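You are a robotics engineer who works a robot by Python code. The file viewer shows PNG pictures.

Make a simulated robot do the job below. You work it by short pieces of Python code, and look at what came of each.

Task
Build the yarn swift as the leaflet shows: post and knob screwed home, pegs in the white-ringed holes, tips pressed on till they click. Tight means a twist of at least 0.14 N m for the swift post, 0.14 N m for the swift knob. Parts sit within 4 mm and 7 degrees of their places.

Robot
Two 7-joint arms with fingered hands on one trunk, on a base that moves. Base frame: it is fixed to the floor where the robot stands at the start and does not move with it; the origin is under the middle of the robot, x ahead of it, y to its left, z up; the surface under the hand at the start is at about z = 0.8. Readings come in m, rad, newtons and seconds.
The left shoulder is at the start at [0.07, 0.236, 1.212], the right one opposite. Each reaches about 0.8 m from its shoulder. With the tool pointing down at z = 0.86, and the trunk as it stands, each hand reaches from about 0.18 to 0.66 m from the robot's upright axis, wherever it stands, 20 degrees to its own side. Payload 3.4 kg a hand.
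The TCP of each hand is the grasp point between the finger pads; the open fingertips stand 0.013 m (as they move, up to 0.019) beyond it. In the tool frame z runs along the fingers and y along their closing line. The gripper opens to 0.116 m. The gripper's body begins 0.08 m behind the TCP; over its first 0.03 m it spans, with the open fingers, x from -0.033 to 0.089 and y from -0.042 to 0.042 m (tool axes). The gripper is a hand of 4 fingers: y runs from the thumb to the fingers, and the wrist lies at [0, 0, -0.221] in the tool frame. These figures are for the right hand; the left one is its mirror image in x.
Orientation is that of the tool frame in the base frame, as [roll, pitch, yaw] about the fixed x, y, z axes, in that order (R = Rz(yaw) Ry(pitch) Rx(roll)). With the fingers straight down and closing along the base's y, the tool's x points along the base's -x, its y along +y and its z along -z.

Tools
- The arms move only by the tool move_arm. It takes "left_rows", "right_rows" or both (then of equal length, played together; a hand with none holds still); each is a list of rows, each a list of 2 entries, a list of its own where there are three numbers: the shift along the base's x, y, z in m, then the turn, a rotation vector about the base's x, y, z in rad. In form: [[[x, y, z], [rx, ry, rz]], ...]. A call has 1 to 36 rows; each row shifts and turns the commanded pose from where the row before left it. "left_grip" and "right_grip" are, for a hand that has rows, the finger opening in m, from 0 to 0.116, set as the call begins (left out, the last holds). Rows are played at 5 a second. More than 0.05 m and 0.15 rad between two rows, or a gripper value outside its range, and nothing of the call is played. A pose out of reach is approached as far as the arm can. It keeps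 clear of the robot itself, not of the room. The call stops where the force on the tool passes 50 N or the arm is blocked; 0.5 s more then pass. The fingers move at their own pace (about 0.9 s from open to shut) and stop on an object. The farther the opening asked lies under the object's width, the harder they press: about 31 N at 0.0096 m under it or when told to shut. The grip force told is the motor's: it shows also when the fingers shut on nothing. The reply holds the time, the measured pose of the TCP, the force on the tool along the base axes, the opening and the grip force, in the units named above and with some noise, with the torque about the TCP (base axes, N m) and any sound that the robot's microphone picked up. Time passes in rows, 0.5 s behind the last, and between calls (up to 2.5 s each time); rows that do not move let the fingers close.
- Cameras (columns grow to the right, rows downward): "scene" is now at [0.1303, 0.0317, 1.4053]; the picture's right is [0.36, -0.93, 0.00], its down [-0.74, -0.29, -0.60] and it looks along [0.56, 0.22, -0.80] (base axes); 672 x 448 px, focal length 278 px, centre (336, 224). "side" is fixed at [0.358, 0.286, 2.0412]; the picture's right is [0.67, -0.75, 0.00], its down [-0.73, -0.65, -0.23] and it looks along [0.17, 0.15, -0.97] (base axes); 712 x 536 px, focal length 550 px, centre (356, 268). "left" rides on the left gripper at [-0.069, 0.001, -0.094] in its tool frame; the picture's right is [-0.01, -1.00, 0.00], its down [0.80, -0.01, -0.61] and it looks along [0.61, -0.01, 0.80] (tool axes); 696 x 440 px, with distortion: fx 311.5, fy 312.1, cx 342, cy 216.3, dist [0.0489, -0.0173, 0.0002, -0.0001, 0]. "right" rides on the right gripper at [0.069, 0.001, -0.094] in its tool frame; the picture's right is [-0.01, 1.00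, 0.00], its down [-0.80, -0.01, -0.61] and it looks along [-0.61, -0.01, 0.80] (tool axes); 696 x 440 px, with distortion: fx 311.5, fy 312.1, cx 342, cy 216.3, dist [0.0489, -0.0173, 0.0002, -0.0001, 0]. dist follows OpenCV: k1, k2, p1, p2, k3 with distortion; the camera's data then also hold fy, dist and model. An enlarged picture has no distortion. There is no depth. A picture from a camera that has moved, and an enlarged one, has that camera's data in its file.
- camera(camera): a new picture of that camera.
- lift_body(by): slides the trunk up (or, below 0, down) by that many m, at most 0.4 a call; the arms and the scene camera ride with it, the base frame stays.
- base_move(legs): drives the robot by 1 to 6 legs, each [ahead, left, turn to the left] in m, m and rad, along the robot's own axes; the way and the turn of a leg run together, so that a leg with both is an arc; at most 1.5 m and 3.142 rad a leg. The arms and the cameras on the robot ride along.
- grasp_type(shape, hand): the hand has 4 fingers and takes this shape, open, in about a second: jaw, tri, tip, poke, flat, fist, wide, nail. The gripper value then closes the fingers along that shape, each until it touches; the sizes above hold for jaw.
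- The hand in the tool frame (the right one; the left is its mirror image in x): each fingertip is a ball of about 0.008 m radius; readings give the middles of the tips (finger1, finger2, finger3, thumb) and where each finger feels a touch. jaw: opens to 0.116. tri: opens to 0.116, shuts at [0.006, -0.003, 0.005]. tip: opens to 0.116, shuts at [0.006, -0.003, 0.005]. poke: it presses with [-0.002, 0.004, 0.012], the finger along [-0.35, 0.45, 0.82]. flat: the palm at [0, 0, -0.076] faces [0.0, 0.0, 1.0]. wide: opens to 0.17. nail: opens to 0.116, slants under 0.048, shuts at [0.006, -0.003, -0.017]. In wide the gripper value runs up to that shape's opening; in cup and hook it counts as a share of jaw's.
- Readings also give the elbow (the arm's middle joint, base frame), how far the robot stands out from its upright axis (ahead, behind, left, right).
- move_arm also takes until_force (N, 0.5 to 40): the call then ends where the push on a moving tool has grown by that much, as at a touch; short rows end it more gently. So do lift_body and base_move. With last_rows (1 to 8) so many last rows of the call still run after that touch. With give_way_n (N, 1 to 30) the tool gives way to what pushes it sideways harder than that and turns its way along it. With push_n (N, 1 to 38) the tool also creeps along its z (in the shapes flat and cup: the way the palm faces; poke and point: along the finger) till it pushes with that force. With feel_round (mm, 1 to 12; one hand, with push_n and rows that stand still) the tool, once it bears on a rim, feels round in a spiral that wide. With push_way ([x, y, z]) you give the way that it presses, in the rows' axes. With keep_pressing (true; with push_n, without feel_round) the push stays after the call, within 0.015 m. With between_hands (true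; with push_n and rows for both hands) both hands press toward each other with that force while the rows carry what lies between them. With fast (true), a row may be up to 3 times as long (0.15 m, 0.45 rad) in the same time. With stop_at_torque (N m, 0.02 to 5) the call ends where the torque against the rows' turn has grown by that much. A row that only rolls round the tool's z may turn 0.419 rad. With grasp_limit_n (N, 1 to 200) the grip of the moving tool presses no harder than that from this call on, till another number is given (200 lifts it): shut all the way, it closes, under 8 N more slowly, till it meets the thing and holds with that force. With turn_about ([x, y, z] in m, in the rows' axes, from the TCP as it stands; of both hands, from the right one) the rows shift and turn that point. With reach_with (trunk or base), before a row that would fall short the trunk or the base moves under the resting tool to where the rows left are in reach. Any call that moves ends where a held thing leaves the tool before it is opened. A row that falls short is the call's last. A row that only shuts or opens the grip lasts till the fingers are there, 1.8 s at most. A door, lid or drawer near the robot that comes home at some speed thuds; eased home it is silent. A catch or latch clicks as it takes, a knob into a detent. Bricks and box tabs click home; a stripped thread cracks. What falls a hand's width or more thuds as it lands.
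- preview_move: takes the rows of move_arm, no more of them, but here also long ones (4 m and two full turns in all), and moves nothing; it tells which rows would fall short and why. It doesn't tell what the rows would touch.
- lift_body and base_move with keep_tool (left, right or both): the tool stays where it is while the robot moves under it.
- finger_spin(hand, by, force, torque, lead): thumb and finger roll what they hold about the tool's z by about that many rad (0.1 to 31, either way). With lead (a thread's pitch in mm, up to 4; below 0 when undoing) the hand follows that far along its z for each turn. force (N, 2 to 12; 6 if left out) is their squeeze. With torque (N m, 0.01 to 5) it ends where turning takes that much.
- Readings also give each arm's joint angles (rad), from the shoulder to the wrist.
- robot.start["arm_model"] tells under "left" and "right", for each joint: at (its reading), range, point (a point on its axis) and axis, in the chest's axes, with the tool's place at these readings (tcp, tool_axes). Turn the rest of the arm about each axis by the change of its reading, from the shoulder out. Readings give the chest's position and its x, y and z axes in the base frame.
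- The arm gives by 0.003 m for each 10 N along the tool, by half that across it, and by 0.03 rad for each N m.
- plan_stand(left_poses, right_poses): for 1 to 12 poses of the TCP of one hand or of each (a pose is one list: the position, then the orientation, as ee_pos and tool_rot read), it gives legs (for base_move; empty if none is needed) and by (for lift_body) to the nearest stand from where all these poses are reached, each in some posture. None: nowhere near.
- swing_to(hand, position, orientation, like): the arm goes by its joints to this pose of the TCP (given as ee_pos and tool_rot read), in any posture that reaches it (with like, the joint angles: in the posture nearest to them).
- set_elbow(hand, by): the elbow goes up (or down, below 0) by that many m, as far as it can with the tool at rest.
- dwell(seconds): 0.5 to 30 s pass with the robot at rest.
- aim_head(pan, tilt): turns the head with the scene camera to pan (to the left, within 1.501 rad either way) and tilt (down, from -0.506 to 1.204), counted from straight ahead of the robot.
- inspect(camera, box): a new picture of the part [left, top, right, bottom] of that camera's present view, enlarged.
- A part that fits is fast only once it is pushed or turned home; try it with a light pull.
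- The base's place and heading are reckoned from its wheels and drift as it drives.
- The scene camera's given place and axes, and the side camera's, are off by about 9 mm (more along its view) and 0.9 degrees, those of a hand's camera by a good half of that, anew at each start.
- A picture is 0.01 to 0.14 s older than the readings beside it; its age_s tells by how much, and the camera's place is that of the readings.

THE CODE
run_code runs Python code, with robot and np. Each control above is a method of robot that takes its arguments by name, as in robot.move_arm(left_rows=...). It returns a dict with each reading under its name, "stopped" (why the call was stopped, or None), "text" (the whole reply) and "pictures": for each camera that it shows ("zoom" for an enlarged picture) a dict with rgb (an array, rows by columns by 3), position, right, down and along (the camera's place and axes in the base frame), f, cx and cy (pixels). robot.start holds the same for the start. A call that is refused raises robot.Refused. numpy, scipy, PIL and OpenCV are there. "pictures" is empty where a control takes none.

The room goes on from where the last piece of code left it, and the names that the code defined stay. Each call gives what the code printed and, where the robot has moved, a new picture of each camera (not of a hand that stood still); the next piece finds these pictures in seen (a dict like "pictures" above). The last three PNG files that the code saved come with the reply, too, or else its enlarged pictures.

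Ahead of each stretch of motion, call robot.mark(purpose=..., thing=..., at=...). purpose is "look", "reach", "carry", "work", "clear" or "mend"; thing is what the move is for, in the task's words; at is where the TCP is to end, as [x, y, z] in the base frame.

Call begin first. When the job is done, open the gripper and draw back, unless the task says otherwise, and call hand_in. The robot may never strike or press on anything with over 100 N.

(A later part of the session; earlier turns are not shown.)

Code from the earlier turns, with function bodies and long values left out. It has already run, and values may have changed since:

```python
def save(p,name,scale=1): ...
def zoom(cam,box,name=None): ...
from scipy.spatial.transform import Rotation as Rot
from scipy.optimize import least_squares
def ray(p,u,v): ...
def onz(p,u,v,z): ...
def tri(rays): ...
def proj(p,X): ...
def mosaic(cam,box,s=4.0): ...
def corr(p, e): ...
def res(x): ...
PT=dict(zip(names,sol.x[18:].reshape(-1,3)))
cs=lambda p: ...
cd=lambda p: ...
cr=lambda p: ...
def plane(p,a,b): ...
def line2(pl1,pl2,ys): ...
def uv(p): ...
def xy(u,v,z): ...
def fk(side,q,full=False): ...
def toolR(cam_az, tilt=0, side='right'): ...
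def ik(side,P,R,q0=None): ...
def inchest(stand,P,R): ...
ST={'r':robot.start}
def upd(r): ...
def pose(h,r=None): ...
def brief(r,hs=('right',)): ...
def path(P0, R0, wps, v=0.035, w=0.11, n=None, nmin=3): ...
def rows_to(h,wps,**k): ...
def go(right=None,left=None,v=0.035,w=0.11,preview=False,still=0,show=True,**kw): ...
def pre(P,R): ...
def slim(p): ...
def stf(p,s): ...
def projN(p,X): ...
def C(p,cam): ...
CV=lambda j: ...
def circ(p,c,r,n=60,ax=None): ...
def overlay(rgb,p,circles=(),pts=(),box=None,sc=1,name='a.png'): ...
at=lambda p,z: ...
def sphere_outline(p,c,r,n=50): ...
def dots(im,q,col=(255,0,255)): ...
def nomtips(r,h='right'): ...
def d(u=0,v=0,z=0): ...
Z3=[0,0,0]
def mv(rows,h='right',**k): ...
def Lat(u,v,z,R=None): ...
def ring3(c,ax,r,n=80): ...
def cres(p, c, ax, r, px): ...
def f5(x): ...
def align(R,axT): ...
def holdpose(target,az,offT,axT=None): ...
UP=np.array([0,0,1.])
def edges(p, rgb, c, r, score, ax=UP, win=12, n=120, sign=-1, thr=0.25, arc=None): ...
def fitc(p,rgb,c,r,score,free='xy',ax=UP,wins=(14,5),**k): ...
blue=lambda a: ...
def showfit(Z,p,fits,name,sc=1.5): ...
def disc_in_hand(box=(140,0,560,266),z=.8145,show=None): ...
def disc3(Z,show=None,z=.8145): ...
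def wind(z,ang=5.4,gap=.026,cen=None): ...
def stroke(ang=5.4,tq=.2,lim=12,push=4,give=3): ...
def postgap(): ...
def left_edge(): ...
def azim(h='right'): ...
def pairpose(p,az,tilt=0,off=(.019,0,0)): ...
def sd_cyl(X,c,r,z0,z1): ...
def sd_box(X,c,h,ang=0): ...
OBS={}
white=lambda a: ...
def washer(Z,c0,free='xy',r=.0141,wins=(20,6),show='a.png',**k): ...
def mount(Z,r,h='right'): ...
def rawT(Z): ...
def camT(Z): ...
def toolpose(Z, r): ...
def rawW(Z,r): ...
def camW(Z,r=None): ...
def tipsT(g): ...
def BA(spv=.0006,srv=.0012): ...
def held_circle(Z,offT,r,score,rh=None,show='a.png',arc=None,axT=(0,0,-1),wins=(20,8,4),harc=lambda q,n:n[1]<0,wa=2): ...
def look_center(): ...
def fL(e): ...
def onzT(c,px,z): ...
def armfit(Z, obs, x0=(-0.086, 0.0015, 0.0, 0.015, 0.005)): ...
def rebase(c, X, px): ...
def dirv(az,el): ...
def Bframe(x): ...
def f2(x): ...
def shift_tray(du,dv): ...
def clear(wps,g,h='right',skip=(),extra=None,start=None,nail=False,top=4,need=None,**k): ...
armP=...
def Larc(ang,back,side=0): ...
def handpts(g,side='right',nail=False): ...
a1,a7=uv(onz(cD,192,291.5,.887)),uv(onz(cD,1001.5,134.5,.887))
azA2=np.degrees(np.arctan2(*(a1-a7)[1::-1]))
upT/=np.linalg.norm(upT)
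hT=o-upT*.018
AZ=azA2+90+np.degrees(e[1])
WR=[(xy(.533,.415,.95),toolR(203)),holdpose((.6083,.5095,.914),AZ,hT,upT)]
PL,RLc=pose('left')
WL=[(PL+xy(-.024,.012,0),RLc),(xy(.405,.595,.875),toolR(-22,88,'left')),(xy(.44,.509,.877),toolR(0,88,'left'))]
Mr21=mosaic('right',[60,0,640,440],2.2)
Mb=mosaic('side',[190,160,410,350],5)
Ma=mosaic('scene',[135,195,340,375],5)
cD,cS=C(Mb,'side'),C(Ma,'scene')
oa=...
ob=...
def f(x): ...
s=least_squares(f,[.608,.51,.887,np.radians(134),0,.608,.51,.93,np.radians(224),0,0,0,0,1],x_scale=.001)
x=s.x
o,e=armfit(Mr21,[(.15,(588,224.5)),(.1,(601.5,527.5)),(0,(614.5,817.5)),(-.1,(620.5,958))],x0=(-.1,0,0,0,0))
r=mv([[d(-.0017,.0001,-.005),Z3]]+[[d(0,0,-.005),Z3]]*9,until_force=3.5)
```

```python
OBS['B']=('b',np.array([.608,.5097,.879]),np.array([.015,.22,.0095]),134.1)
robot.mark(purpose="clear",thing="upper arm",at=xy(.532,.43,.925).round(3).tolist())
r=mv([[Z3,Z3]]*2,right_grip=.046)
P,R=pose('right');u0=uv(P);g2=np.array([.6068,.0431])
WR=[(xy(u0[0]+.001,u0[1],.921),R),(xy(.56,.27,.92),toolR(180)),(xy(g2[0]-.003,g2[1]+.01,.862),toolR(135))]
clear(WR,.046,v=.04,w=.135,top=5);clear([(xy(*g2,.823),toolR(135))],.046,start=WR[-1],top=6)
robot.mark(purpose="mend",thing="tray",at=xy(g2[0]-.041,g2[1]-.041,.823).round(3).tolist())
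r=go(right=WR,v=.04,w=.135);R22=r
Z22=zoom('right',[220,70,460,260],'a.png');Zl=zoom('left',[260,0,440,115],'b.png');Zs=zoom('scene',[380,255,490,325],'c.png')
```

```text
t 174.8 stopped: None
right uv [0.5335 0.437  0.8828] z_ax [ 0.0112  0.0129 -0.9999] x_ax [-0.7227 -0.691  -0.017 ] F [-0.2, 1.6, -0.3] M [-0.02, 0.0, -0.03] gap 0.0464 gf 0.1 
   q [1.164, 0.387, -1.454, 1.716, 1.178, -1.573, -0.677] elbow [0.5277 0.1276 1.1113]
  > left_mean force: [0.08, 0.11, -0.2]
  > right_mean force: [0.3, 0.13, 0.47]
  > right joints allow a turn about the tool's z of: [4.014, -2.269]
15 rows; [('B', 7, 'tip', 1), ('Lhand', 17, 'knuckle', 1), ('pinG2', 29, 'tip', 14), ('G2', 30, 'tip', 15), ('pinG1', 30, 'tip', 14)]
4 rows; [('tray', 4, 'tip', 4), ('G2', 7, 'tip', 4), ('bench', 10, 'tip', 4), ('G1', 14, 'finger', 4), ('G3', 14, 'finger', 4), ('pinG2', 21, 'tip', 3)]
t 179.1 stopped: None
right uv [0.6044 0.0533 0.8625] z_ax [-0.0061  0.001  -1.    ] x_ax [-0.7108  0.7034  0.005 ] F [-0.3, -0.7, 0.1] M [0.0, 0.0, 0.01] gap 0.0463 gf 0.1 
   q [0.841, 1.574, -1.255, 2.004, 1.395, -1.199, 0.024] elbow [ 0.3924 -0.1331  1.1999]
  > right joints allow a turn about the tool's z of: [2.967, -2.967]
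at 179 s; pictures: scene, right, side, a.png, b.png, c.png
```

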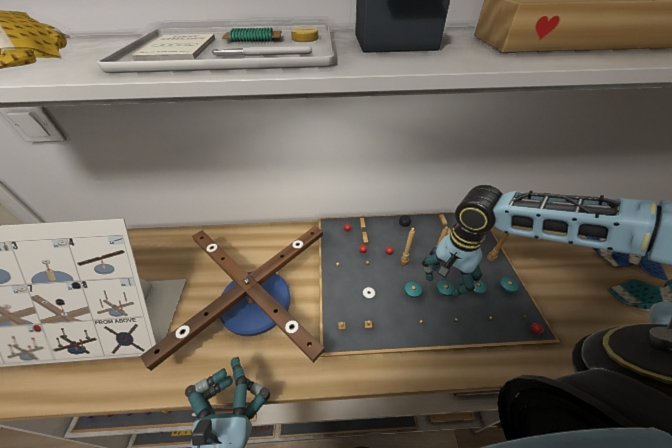

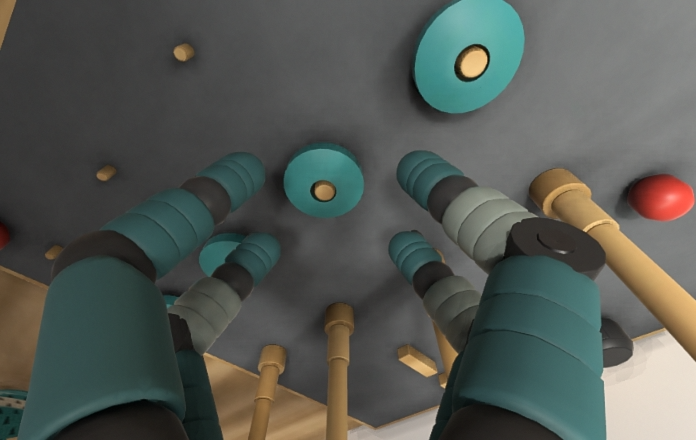

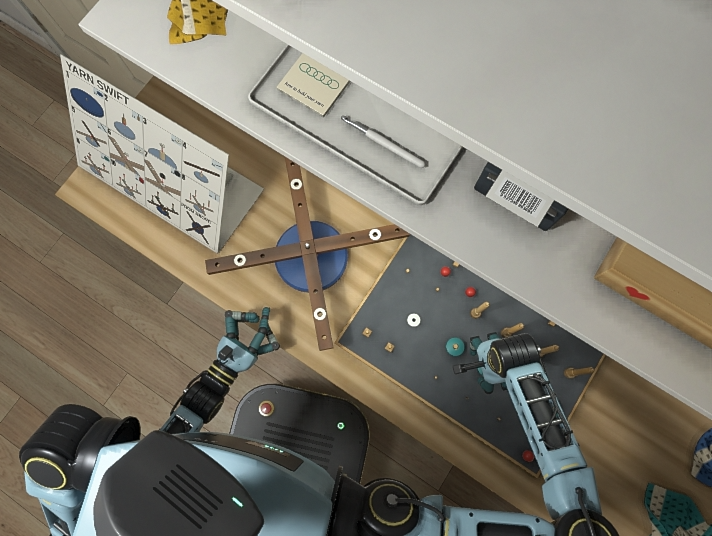

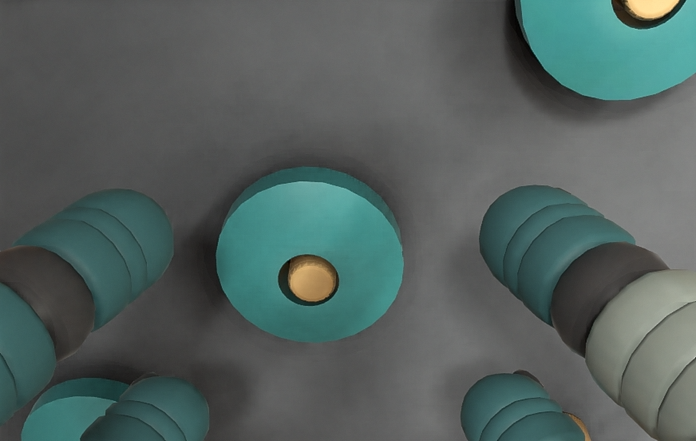

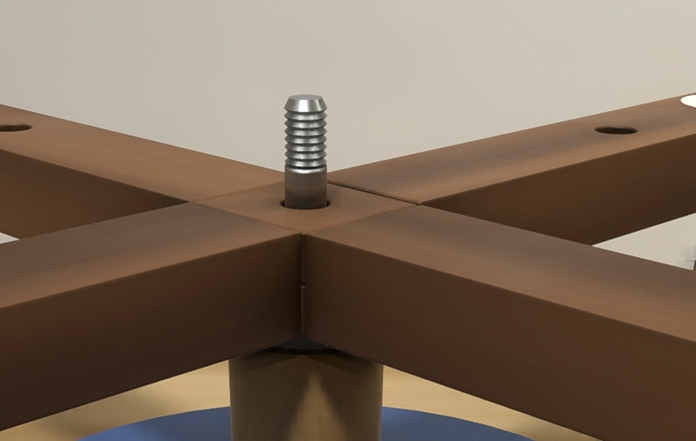

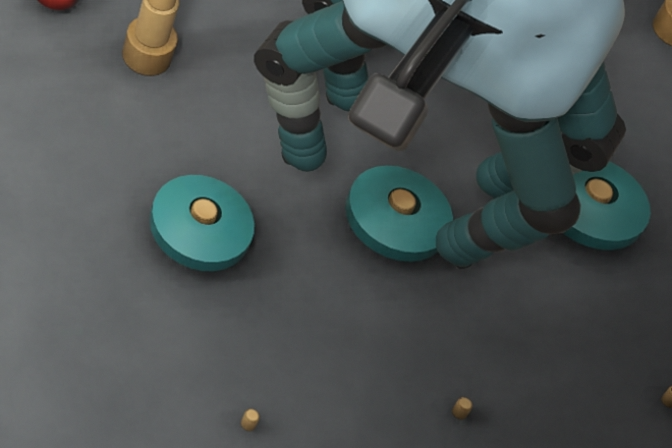

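```python
cw=camW(Z22);pinG=onz(cw,313,282,.8267);print(uv(pinG))
teal=lambda a:(a[...,1]-a[...,0])
def f(x):
    c=xy(x[0],x[1],0)
    return np.r_[cres(cw,at(c,x[2]),UP,x[3],[(217,257),(403,262),(312,342),(312,182),(245,205),(380,208),(245,318),(378,318)]),cres(cw,at(c,x[4]),UP,x[3],[(312,167)]),cres(cw,at(c,x[5]),UP,x[6],[(278,280),(339,281),(309,254),(309,306)]),(x[4]-.807)/.0001]
s=least_squares(f,[.6068,.0431,.815,.02,.807,.822,.0065],x_scale=.001);print(s.x,np.round(s.fun,1));RING=s.x.copy()
P,R=toolpose(Z22,R22);dl=xy(s.x[0],s.x[1],.8222)-P;print(uv(dl))
r=mv([[(dl*k).tolist(),Z3] for k in(.2,.35,.3,.15)])
r=mv([[Z3,Z3]]*3,right_grip=0.0,grasp_limit_n=10);print(r['right_fingertips'])
Z=zoom('right',[220,70,460,300],'a.png')
```

```text
[0.6073 0.0437 0.8267]
[0.6092 0.0398 0.8144 0.0209 0.807  0.8197 0.0067] [ 0.1 -0.5  0.1 -0.  -1.9  2.3  1.  -0.9 -0.   0.5 -0.7  0.2  0.1  0. ]
[ 0.0047 -0.0135 -0.0406]
t 180.4 stopped: None
right uv [0.609  0.0406 0.8227] z_ax [-0.0054  0.0002 -1.    ] x_ax [-0.7129  0.7013  0.004 ] F [0.4, 0.1, 1.0] M [0.02, -0.06, 0.05] gap 0.0463 gf 0.1 
   q [0.78, 1.525, -1.299, 1.904, 1.356, -1.1, -0.014] elbow [ 0.4001 -0.1294  1.1888]
  > right_touch: [-, [-0.0211, 0.0339, 0.0145], -, -]
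  > right joints allow a turn about the tool's z of: [2.967, -2.967]
t 182.3 stopped: None
right uv [0.6089 0.0404 0.8225] z_ax [-0.0061  0.001  -1.    ] x_ax [-0.7101  0.7041  0.005 ] F [0.8, -0.5, -0.4] M [-0.01, 0.0, 0.01] gap 0.0204 gf 9.5 
   q [0.778, 1.525, -1.299, 1.904, 1.356, -1.1, -0.012] elbow [ 0.3982 -0.1256  1.1876]
  > left_mean force: [-0.05, -0.08, 0.11]
  > right_mean force: [0.02, 0.17, 0.75]
  > right_touch: [[0.0155, 0.0146, 0.0058], [-0.0139, 0.0108, 0.0036], [-0.0141, -0.0109, 0.0035], [0.016, -0.014, 0.0041]]
  > right joints allow a turn about the tool's z of: [2.967, -2.967]
[[0.019, 0.0193, 0.0043], [-0.0193, 0.0141, 0.005], [-0.0185, -0.0141, 0.0022], [0.0195, -0.0183, 0.0038]]
at 182 s; pictures: scene, right, side, a.png
```

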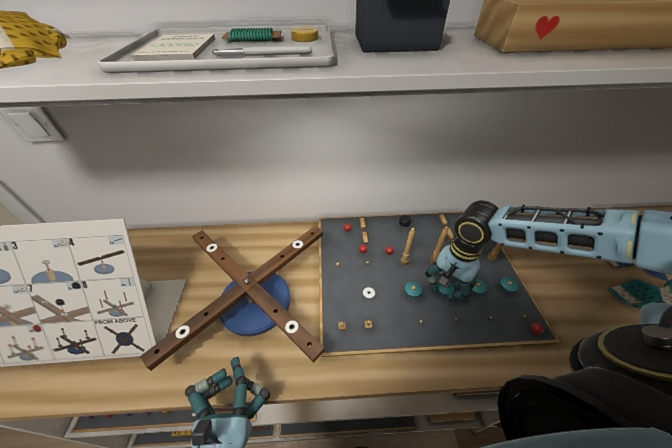

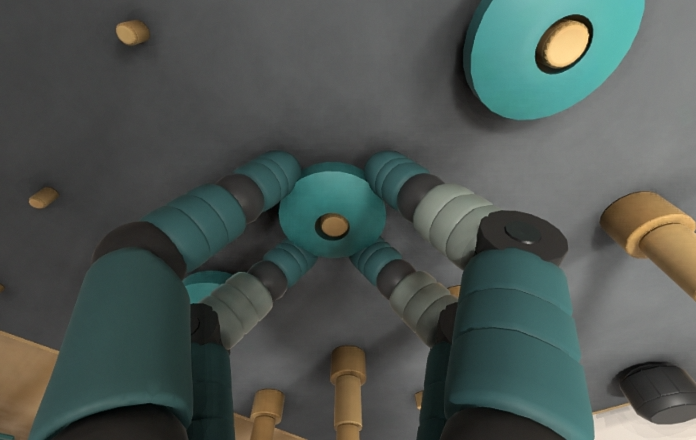

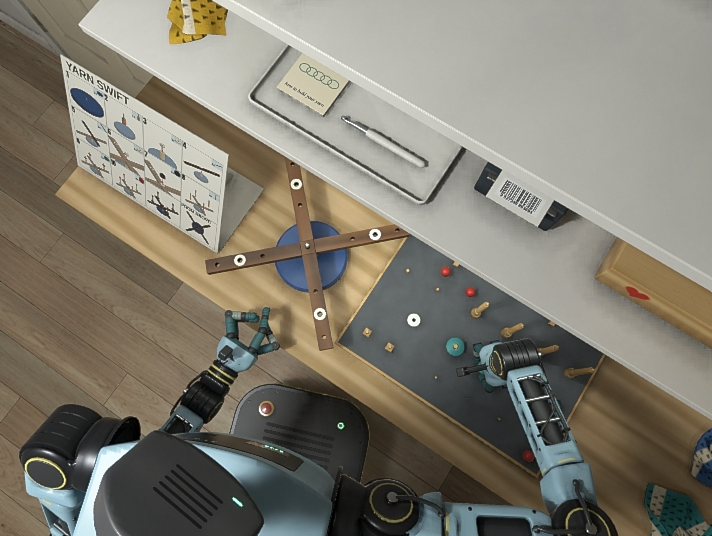

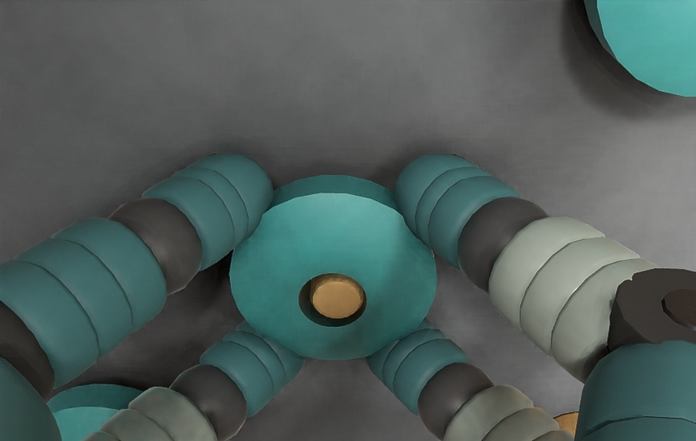

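```python
ks=np.array([.4,.8,1,1,1,1,1,1,1,1,1,1,.8,.4]);ks/=ks.sum()
r=mv([[d(-.0425*k,-.0425*k,0),Z3] for k in ks],until_force=22)
Mt=mosaic('side',[330,225,630,520],4);save(Mt,'b.png')
```

```text
t 185.5 stopped: None
right uv [ 0.5677 -0.0014  0.8206] z_ax [-0.0047  0.0024 -1.    ] x_ax [-0.7101  0.7041  0.005 ] F [2.3, 4.3, -0.4] M [0.02, -0.03, -0.01] gap 0.0169 gf 10.1 
   q [0.712, 1.716, -1.354, 2.014, 1.382, -0.951, -0.066] elbow [ 0.363  -0.147   1.2225]
  > right_touch: [[0.0159, 0.0131, 0.0028], [-0.0173, 0.0102, 0.0034], [-0.0164, -0.0075, 0.0022], [0.0169, -0.0104, 0.0015]]
  > right joints allow a turn about the tool's z of: [2.967, -2.793]
at 186 s; pictures: scene, right, side, b.png
```

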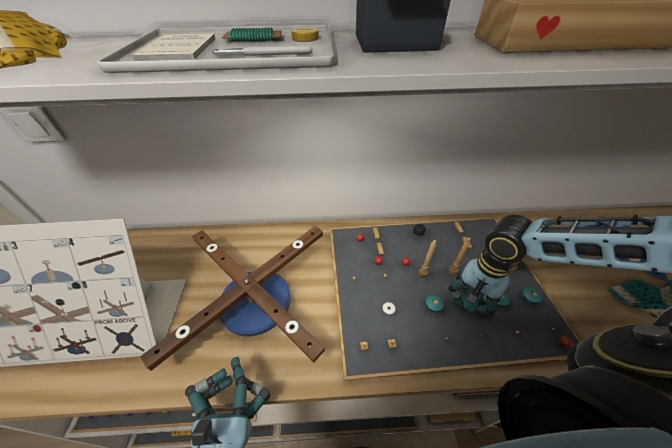

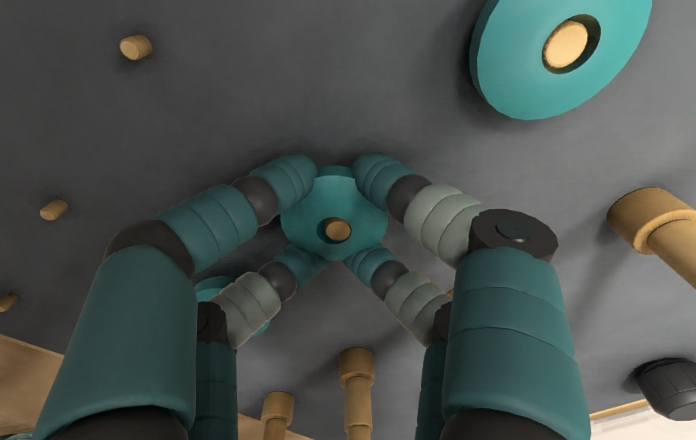

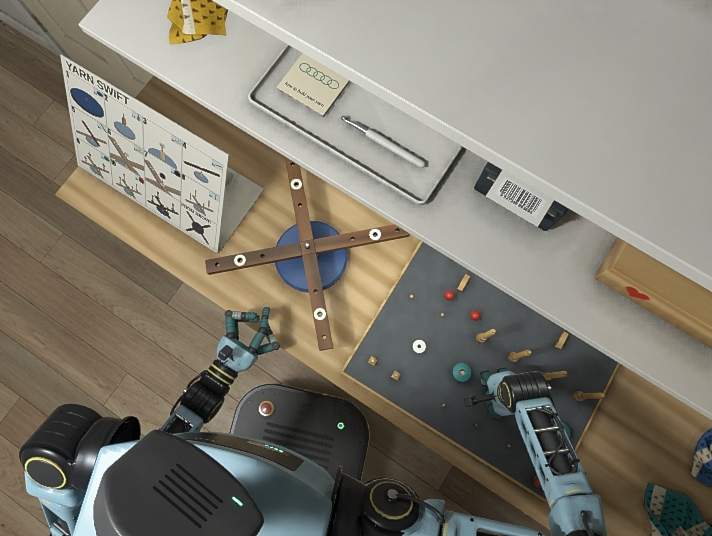

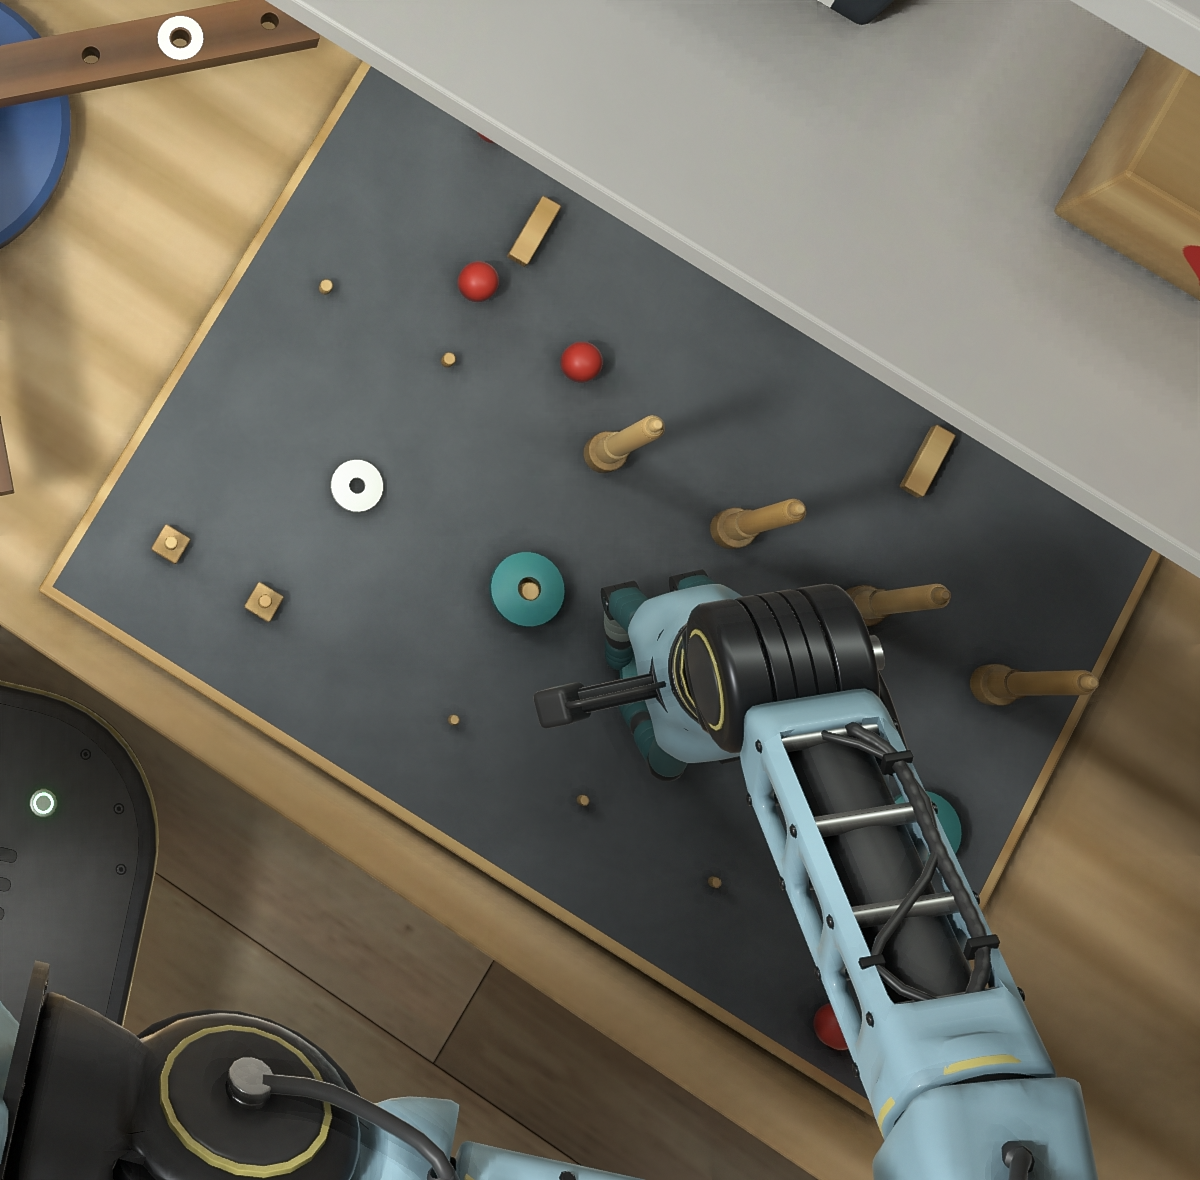

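```python
cT_=C(Mt,'side');tp={'P1':(655,424),'P2':(797,509),'P3':(942,595),'P4':(1089,682),'G1':(530,589),'q1':(171,542.5),'q2':(265,601),'t1':(326,286),'t2':(449,358.5),'c3':(54,587),'T2':(478.5,281),'T3':(581.5,361.5),'W1':(357,485.5),'s1':(454.5,720)}
NP={}
for n,px in tp.items():X=uv(onz(cT_,*px,PT[n][2]));NP[n]=X;print(n,X,X-uv(PT[n]))
fx=['P1','P2','P3','P4','G1','q1','q2','t1','t2','c3']
def f(x):
    Rz=Rot.from_euler('z',x[2]).as_matrix();return np.concatenate([(Rz@(uv(PT[n])-[.64,.05,0])+[.64+x[0],.05+x[1],0]-NP[n])[:2] for n in fx])
xt=least_squares(f,[0,0,0]).x;print('tray offset',xt[:2],np.degrees(xt[2]))
def trayX(p): return Rot.from_euler('z',xt[2]).as_matrix()@(np.array(p)-[.64,.05,0])+[.64+xt[0],.05+xt[1],0]
shift_tray(-.041,-.041);OBS['tray']=('b',np.array([.637,.052,.7]),np.array([.21,.26,.107]),0)
for n in PT:
    if n not in NP and n[0] in'PGqts':NP[n]=trayX(uv(PT[n]))
for n in('T1','T4','knob'):NP[n]=trayX(uv(PT[n]))+[.005,.004,0]
for n,o_ in list(OBS.items()):
    k=n[3:] if n.startswith(('cup','pinG')) else n
    if k in NP and o_[0]=='c' and k!='post':OBS[n]=('c',NP[k],*o_[2:])
w1=NP['W1'];AZ=135
P,R=pose('right');u0=uv(P)
WR=[(xy(u0[0],u0[1]+.002,.852),R),pairpose((w1[0],w1[1],.868),AZ)]
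clear(WR,.042,v=.035,need=0,top=4)
robot.mark(purpose="clear",thing="tray",at=xy(u0[0],u0[1],.852).round(3).tolist())
r=mv([[Z3,Z3]]*2,right_grip=.044)
robot.mark(purpose="reach",thing="washer",at=pairpose((w1[0],w1[1],.801),AZ)[0].round(3).tolist())
r=go(right=WR,v=.035)
r=upd(robot.grasp_type(shape='nail',hand='right'));R23=r
Z23=zoom('right',[230,30,450,210],'b.png');cw=camW(Z23);f=fitc(cw,Z23['rgb'],xy(*w1),.0141,white,wins=(20,6));showfit(Z23,cw,[f],'a.png');print(uv(f[0]),f[3])
```

```text
P1 [0.656  0.0847 0.9407] [0.0005 0.0024 0.    ]
P2 [0.6574 0.0047 0.9405] [0.0019 0.0024 0.    ]
P3 [ 0.6592 -0.0753  0.9403] [0.0035 0.0025 0.    ]
P4 [ 0.6611 -0.155   0.9397] [0.0055 0.0031 0.    ]
G1 [0.5672 0.082  0.8267] [0.0015 0.0003 0.    ]
q1 [0.4822 0.2595 0.8264] [-0.0034 -0.0019  0.    ]
q2 [0.4835 0.1996 0.8267] [-0.002  -0.0021  0.    ]
t1 [0.6519 0.2633 0.8164] [-0.0037  0.0015  0.    ]
t2 [0.654  0.1835 0.8166] [-0.0015  0.0016  0.    ]
c3 [0.4277 0.3013 0.8069] [-0.0037 -0.0039  0.    ]
T2 [0.701  0.1922 0.8173] [ 0.0045  0.008  -0.    ]
T3 [0.6926 0.1203 0.8176] [0.0059 0.0078 0.    ]
W1 [0.5659 0.1897 0.8121] [0.0067 0.0074 0.    ]
s1 [0.4863 0.0794 0.8138] [ 0.0006 -0.0024  0.    ]
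tray offset [0.0013 0.0017] 1.2665836486813513
8 rows; [('G2', 3, 'tip', 1), ('tray', 4, 'tip', 1), ('bench', 11, 'tip', 1), ('P1', 13, 'knuckle', 5)]
t 187.8 stopped: None
right uv [ 0.5669 -0.0025  0.8222] z_ax [-0.0061  0.001  -1.    ] x_ax [-0.7101  0.7041  0.005 ] F [0.0, 0.4, 0.2] M [-0.03, 0.0, -0.01] gap 0.0439 gf 0.0 
   q [0.712, 1.716, -1.353, 2.012, 1.384, -0.956, -0.066] elbow [ 0.363  -0.147   1.2225]
  > left_mean force: [0.07, 0.1, 0.0]
  > right_mean force: [0.29, 1.3, -0.05]
  > right joints allow a turn about the tool's z of: [2.967, -2.793]
t 189.9 stopped: None
right uv [0.5776 0.1751 0.8666] z_ax [ 0.001  -0.0018 -1.    ] x_ax [-0.7044  0.7098 -0.002 ] F [0.3, 0.8, 0.4] M [-0.02, -0.01, -0.01] gap 0.044 gf 0.1 
   q [0.817, 1.26, -1.164, 2.121, 1.216, -1.417, 0.414] elbow [ 0.443  -0.0909  1.1455]
  > right joints allow a turn about the tool's z of: [2.618, -3.316]
[0.5652 0.1891 0.8121] 1.1444775483994105
at 191 s; pictures: scene, right, side, b.png, a.png
```

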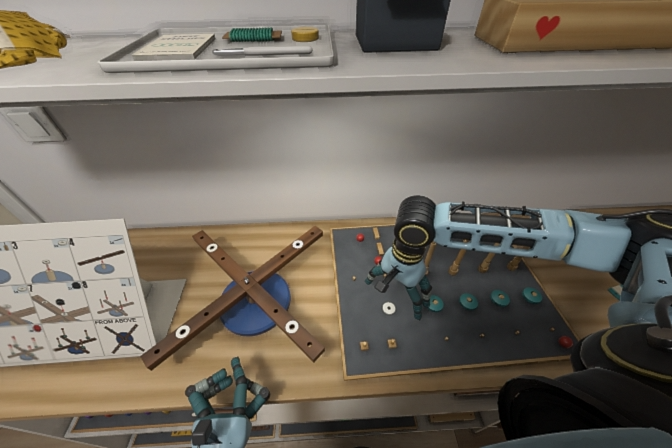

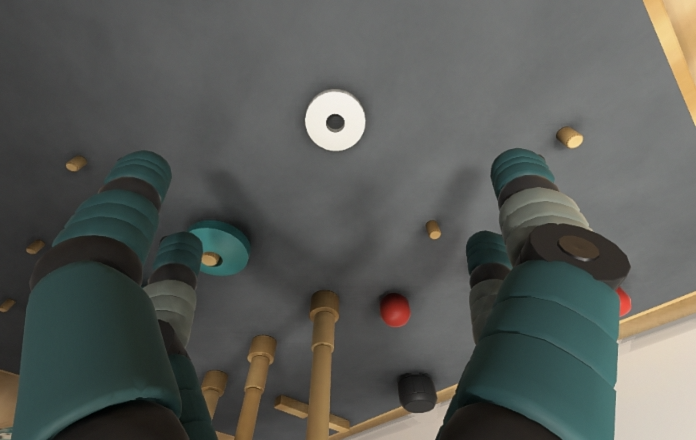

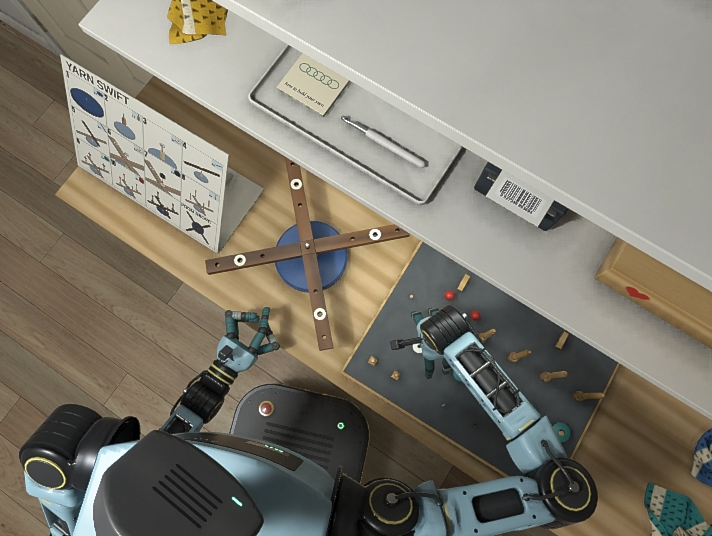

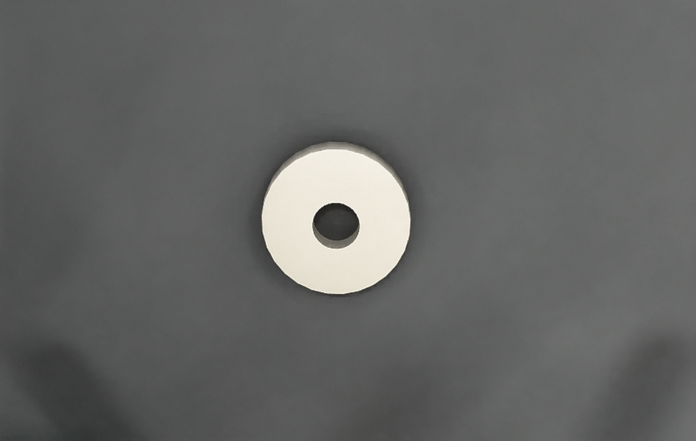

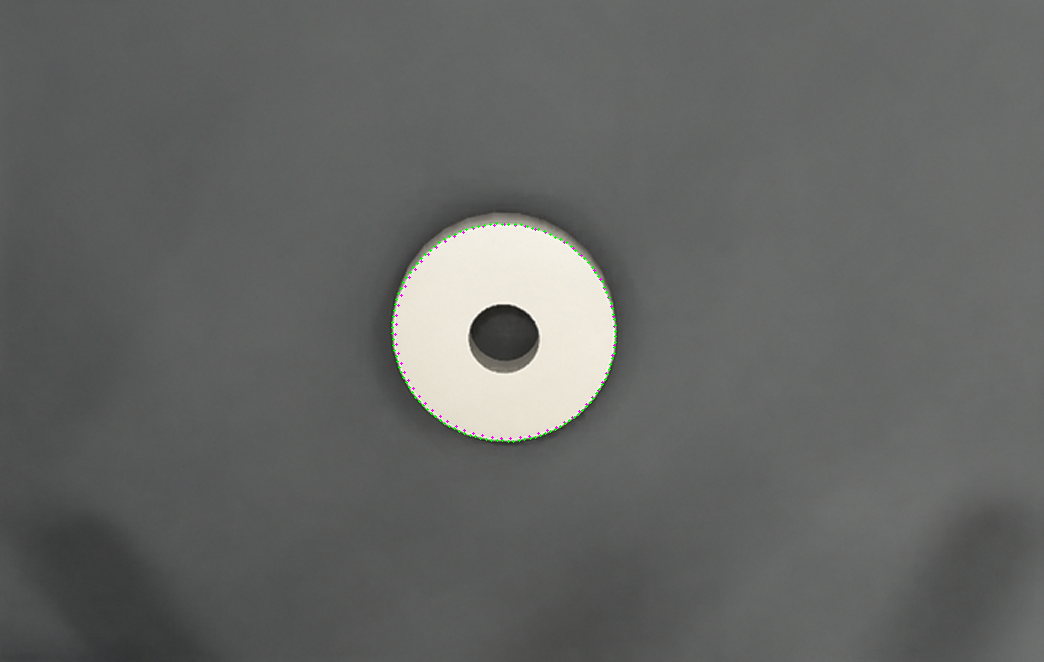

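```python
wT,wA=held_circle(Z23,(.019,0,.052),.014,white,.0044,show=None,wa=200)
P,R=pose('right');dl=R@(wT-np.array([.0192,.0003,-.008]));print(uv(dl))
ks=np.array([.03,.12,.22,.25,.22,.12,.04])
clear([(P+dl+[0,0,.021],R)],.039,nail=True,need=-.002,skip=('W1',),top=5)
r=mv([[(dl*k).tolist(),Z3] for k in ks],right_grip=.039)
Z=zoom('right',[230,100,440,290],'b.png');wT,wA=held_circle(Z,(.019,0,-.008),.014,white,.0044,show='a.png',wa=200,arc=lambda q,n:abs(n[1])>.2)
```

```text
centre in tool [0.0197 0.0003 0.0511] axis [-0.0038  0.0002] res 0.12
[ 0.      0.0004 -0.0591]
4 rows; [('tray', 8, 'tip', 4), ('bench', 15, 'tip', 4), ('G1', 27, 'finger', 4), ('t2', 28, 'finger', 4), ('pinG1', 38, 'finger', 4)]
t 192.7 stopped: None
right uv [0.5785 0.1764 0.8086] z_ax [ 0.0054 -0.0003 -1.    ] x_ax [-0.7044  0.7098 -0.004 ] F [0.8, -0.3, 0.6] M [0.0, 0.01, 0.01] gap 0.0378 gf 0.0 
   q [0.761, 1.194, -1.262, 2.009, 1.108, -1.288, 0.408] elbow [ 0.4452 -0.0807  1.1262]
  > right joints allow a turn about the tool's z of: [2.618, -3.491]
centre in tool [ 0.0193  0.0005 -0.0061] axis [-0.0037  0.0004] res 0.19
at 193 s; pictures: scene, right, side, b.png, a.png
```

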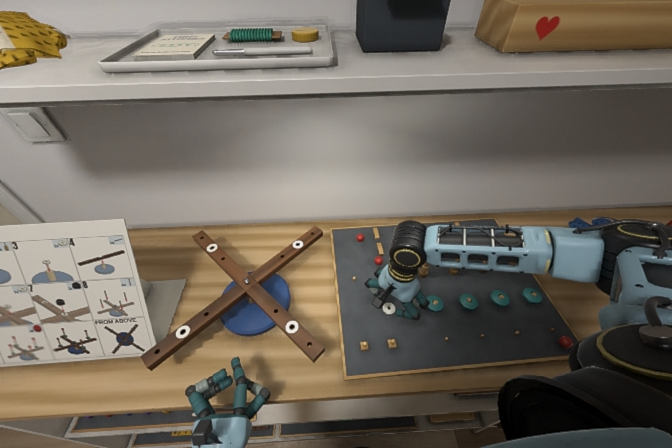

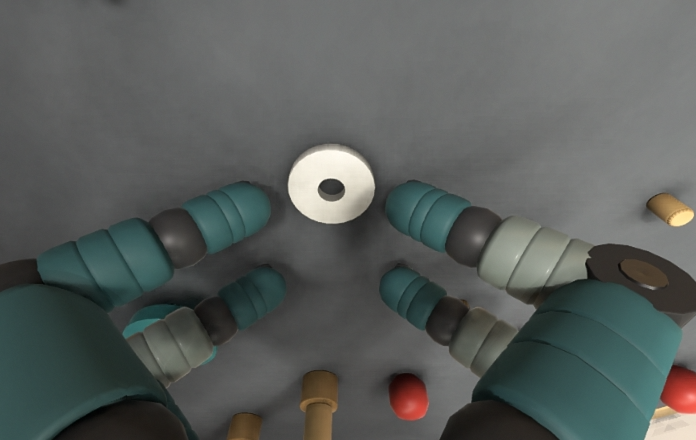

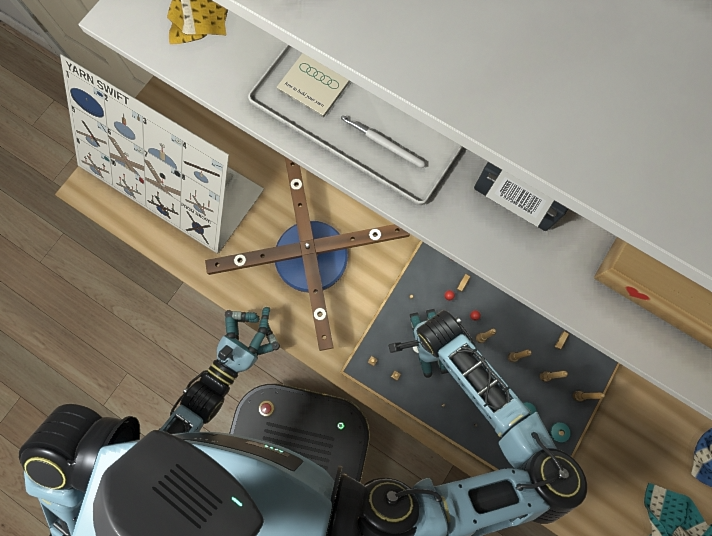

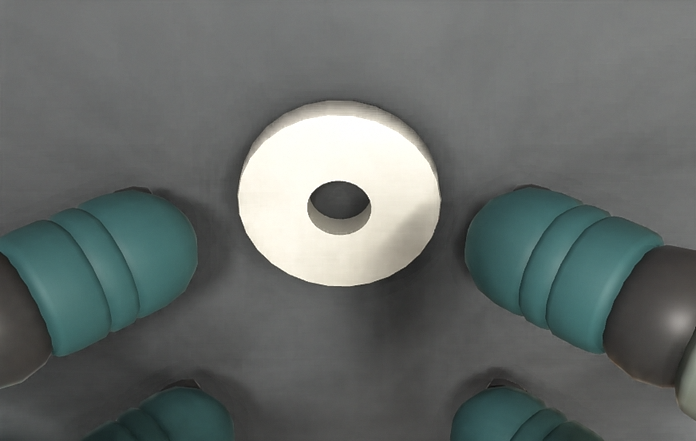

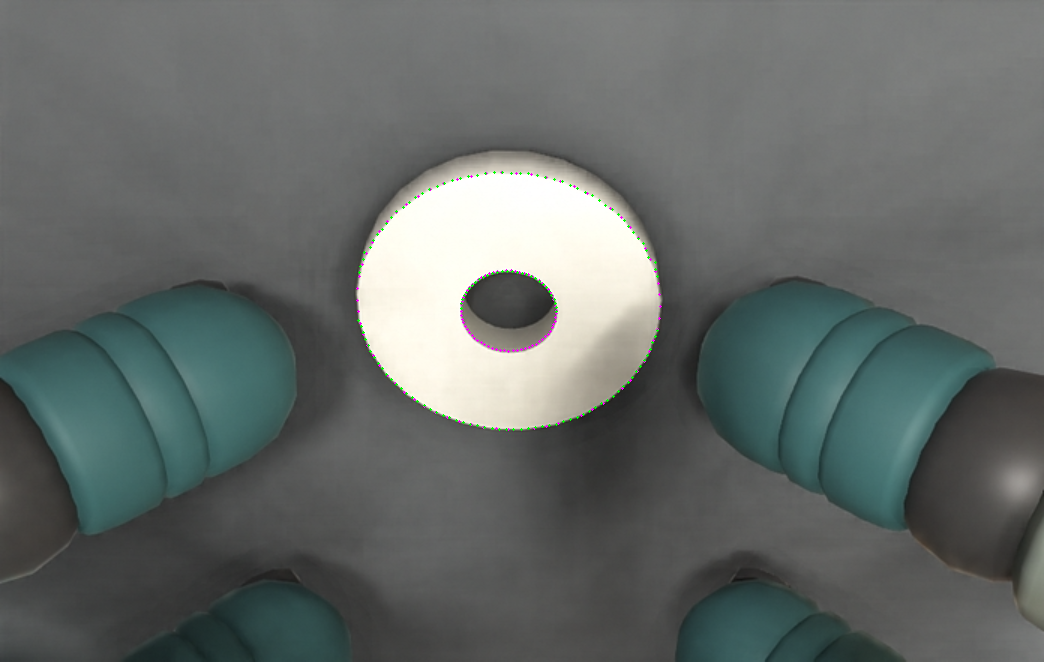

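```python
r=mv([[d(0,0,-.003),Z3]]+[[Z3,Z3]]*4,push_n=3)
r=mv([[Z3,Z3]]*7,right_grip=0.0,grasp_limit_n=5,push_n=3)
robot.mark(purpose="carry",thing="washer",at=xy(.6205,.495,.88).round(3).tolist())
r=mv([[d(0,0,.005),Z3]]+[[d(0,0,.008),Z3]]*3);print(r['right_fingertips'])
Z=zoom('right',[250,130,410,260]);wT,wA=held_circle(Z,(.02,.001,-.012),.014,white,.0044,arc=lambda q,n:abs(n[1])>.45,show='b.png')
assert 'right_touch' in r['text'] and abs(wT[2]+.012)<.004
P,R=pose('right');u0=uv(P)
tgt=xy(.6205,.4951,.9075)+toolR(135)@(np.array([.0212,.001,0])-[wT[0],wT[1],0])
WR=[(xy(u0[0],u0[1]+.03,.885),R),(xy(.60,.33,.925),R),(tgt,toolR(135))]
clear(WR,.02,nail=True,skip=('W1','pin'),v=.035,need=-.02)
r=go(right=WR,v=.035)
Zh,Zl,Zs=look_center();save(Zh,'a.png');Zl=zoom('left',[285,0,405,76],'b.png');save(Zs,'c.png')
```

```text
t 193.9 stopped: None
right uv [0.5789 0.1767 0.8015] z_ax [ 0.0039 -0.0017 -1.    ] x_ax [-0.7044  0.7098 -0.004 ] F [-0.1, 0.3, 1.5] M [-0.02, 0.01, 0.0] gap 0.0379 gf 0.0 
   q [0.75, 1.183, -1.267, 1.991, 1.098, -1.276, 0.405] elbow [ 0.4485 -0.0809  1.1243]
  > left_mean force: [0.13, 0.01, 0.31]
  > right_mean force: [0.14, 0.11, 0.18]
  > right_touch: [-, -, -, [0.0164, -0.0251, -0.0069]]
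  > right joints allow a turn about the tool's z of: [2.618, -3.491]
t 196.6 stopped: None
right uv [0.5775 0.1777 0.8006] z_ax [ 0.0025  0.0011 -1.    ] x_ax [-0.7044  0.7098 -0.001 ] F [0.3, -0.2, 5.7] M [0.05, 0.04, -0.03] gap 0.0136 gf 4.7 
   q [0.749, 1.182, -1.267, 1.988, 1.098, -1.272, 0.401] elbow [ 0.4485 -0.0809  1.1243]
  > left_mean force: [-0.15, -0.12, -0.19]
  > right_mean force: [-0.11, 0.0, 3.23]
  > right_touch: [[0.0189, 0.0141, -0.0119], -, -, [0.0179, -0.0143, -0.0126]]
  > right joints allow a turn about the tool's z of: [2.618, -3.491]
t 197.8 stopped: None
right uv [0.5791 0.1751 0.8287] z_ax [ 0.004  -0.0003 -1.    ] x_ax [-0.7037  0.7105 -0.003 ] F [0.2, -0.2, -0.4] M [0.0, 0.01, -0.03] gap 0.0129 gf 4.8 
   q [0.78, 1.22, -1.23, 2.051, 1.143, -1.33, 0.408] elbow [ 0.4452 -0.0828  1.1345]
  > right_touch: [[0.017, 0.0148, -0.0099], -, -, [0.0175, -0.0149, -0.0101]]
  > right joints allow a turn about the tool's z of: [2.618, -3.316]
[[0.0189, 0.0159, -0.0181], [-0.0194, 0.0057, -0.0183], [-0.0196, -0.0058, -0.0186], [0.0176, -0.0169, -0.0178]]
centre in tool [ 0.0205 -0.0001 -0.0128] axis [0.1324 0.0249] res 0.4
13 rows; [('B', 6, 'tip', 13), ('A', 6, 'tip', 13), ('tray', 12, 'tip', 1), ('bench', 19, 'tip', 1)]
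t 201.7 stopped: stopped in row 13 (right hand): the held thing left the tool; the commanded pose is now the measured one
right uv [0.6188 0.4983 0.9074] z_ax [ 0.0011 -0.0017 -1.    ] x_ax [-0.7115  0.7027 -0.002 ] F [-0.1, -0.6, 0.1] M [-0.02, 0.0, 0.0] gap 0.0019 gf 0.1 
   q [1.203, 0.08, -1.257, 1.114, 1.114, -1.646, 0.52] elbow [0.5155 0.2144 1.1193]
  > right joints allow a turn about the tool's z of: [2.618, -3.491]
  > stopped in row 13 (right hand): the held thing left the tool; the commanded pose is now the measured one
at 202 s; pictures: scene, right, side, a.png, b.png, c.png
```

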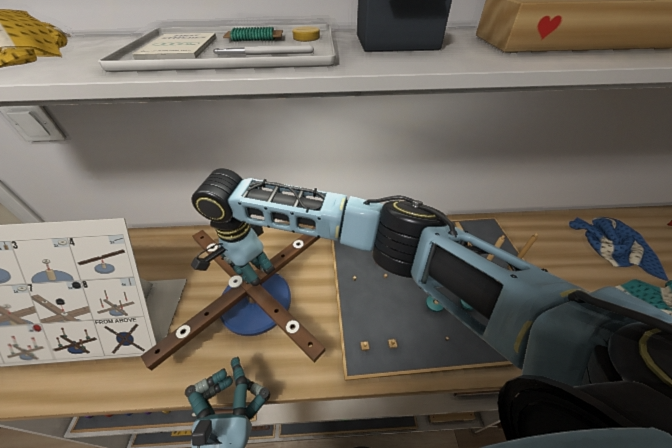

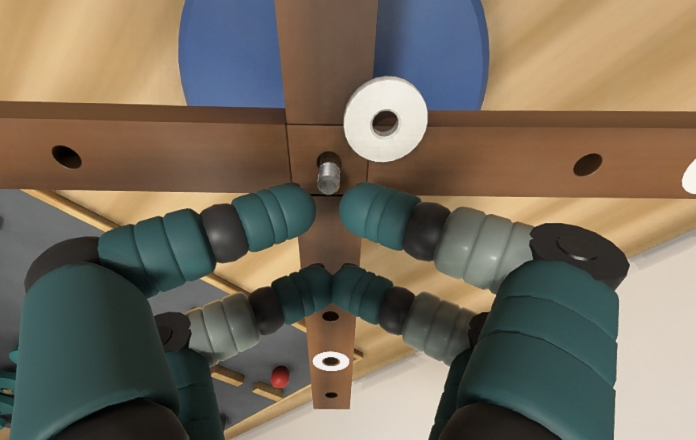

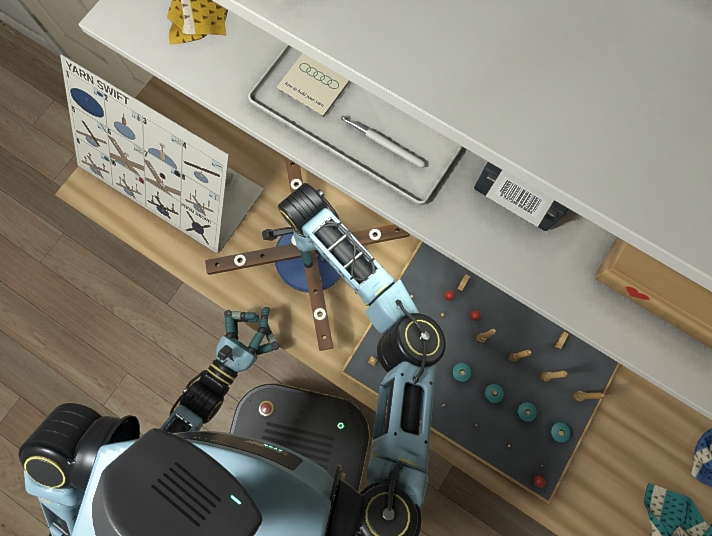

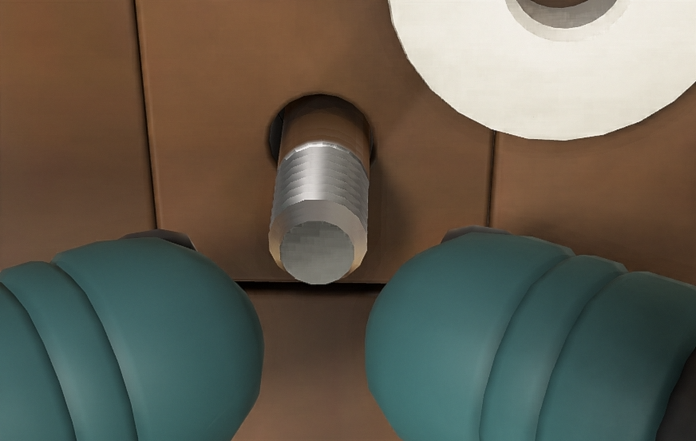

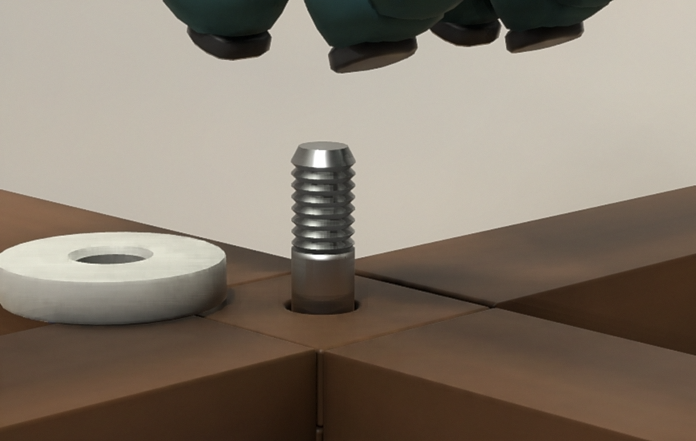

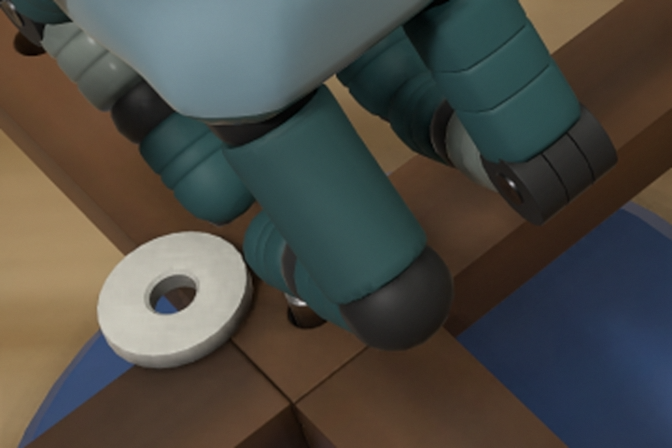

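```python
import inspect as _i
print(OBS.keys() if isinstance(OBS,dict) else type(OBS))
print(NP)
print(brief(ST['r']) if callable(brief) else None)
print(ST['r']['text'])
```

```text
dict_keys(['P1', 'cupP1', 'P2', 'cupP2', 'P3', 'cupP3', 'P4', 'cupP4', 'G1', 'pinG1', 'G2', 'pinG2', 'G3', 'pinG3', 'G4', 'pinG4', 'T1', 'T2', 'T3', 'T4', 'q1', 'q2', 't1', 't2', 's1', 's2', 's3', 's4', 'knob', 'A', 'bar0', 'bar1', 'bar2', 'bar3', 'tray', 'bench', 'wall', 'shelf', 'lamp', 'leaf0', 'leaf1', 'leaf2', 'leaf3', 'leaf4', 'leaf5', 'leaf6', 'leaf7', 'leaf8', 'leaf9', 'leaf10', 'leaf11', 'leaf12', 'leaf13', 'disc', 'pin', 'post', 'W1', 'Lhand', 'Lcam', 'B'])
{'P1': array([0.656 , 0.0847, 0.9407]), 'P2': array([0.6574, 0.0047, 0.9405]), 'P3': array([ 0.6592, -0.0753,  0.9403]), 'P4': array([ 0.6611, -0.155 ,  0.9397]), 'G1': array([0.5672, 0.082 , 0.8267]), 'q1': array([0.4822, 0.2595, 0.8264]), 'q2': array([0.4835, 0.1996, 0.8267]), 't1': array([0.6519, 0.2633, 0.8164]), 't2': array([0.654 , 0.1835, 0.8166]), 'c3': array([0.4277, 0.3013, 0.8069]), 'T2': array([0.701 , 0.1922, 0.8173]), 'T3': array([0.6926, 0.1203, 0.8176]), 'W1': array([0.5659, 0.1897, 0.8121]), 's1': array([0.4863, 0.0794, 0.8138]), 'G2': array([0.5678, 0.0023, 0.8266]), 'G3': array([ 0.57  , -0.078 ,  0.8263]), 'G4': array([ 0.5715, -0.158 ,  0.8267]), 's2': array([0.4879, 0.0001, 0.8147]), 's3': array([ 0.4904, -0.08  ,  0.8129]), 's4': array([ 0.4923, -0.1603,  0.8126]), 'stud': array([0.5993, 0.5107, 0.832 ]), 'T1': array([0.7846, 0.2312, 0.8175]), 'T4': array([ 0.4615, -0.1694,  0.8173]), 'knob': array([0.8035, 0.054 , 0.8197])}
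t 201.7 stopped: stopped in row 13 (right hand): the held thing left the tool; the commanded pose is now the measured one
right uv [0.6188 0.4983 0.9074] z_ax [ 0.0011 -0.0017 -1.    ] x_ax [-0.7115  0.7027 -0.002 ] F [-0.1, -0.6, 0.1] M [-0.02, 0.0, 0.0] gap 0.0019 gf 0.1 
   q [1.203, 0.08, -1.257, 1.114, 1.114, -1.646, 0.52] elbow [0.5155 0.2144 1.1193]
  > right joints allow a turn about the tool's z of: [2.618, -3.491]
  > stopped in row 13 (right hand): the held thing left the tool; the commanded pose is now the measured one
None
clock: 201.7
left_ee_pos: [0.3556, 0.5691, 0.8789]
left_tool_rot: [3.106, 1.531, -3.024]
left_wrist_force: [0.0, -0.6, 0.2]
left_moment: [0.01, 0.01, -0.02]
left_finger_gap: 0.0
left_finger_force: 0.0
left_shape: poke
left_fingertips: [[-0.0191, 0.0125, -0.0215], [0.019, 0.0121, -0.0204], [0.0186, -0.0127, -0.0213], [-0.0009, 0.0005, 0.0058]]
left_joint angles: [-0.817, 0.093, -0.332, 2.07, -0.195, 0.264, 1.576]
left_elbow: [-0.1418, 0.4975, 1.0045]
right_ee_pos: [0.5353, 0.5871, 0.9074]
right_tool_rot: [3.142, 0.002, 2.516]
right_wrist_force: [-0.1, -0.6, 0.1]
right_moment: [-0.02, 0.0, 0.0]
right_finger_gap: 0.0019
right_finger_force: 0.1
right_shape: nail
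right_fingertips: [[0.0193, 0.0111, -0.0168], [-0.0191, 0.0071, -0.016], [-0.0186, -0.0056, -0.0156], [0.0178, -0.0109, -0.0168]]
right_joint angles: [1.203, 0.08, -1.257, 1.114, 1.114, -1.646, 0.52]
right_elbow: [0.4766, 0.2907, 1.1193]
right joints allow a turn about the tool's z of: [2.618, -3.491]
trunk travel left (down, up): [-0.718, 0.222]
robot x, y, heading: [0.0754, 0.3318, 0.504]
stands out: [0.597, 0.263, 0.311, 0.304]
chest position: [0.0768, 0.3306, 1.2105]
chest axes: [[0.8736, 0.4866, -0.0016], [-0.4866, 0.8736, -0.0003], [0.0013, 0.0011, 1.0]]
head pan, tilt: [-0.419, 0.799]
stopped in row 13 (right hand): the held thing left the tool; the commanded pose is now the measured one
at 202 s; pictures: none, as the robot has not moved
```

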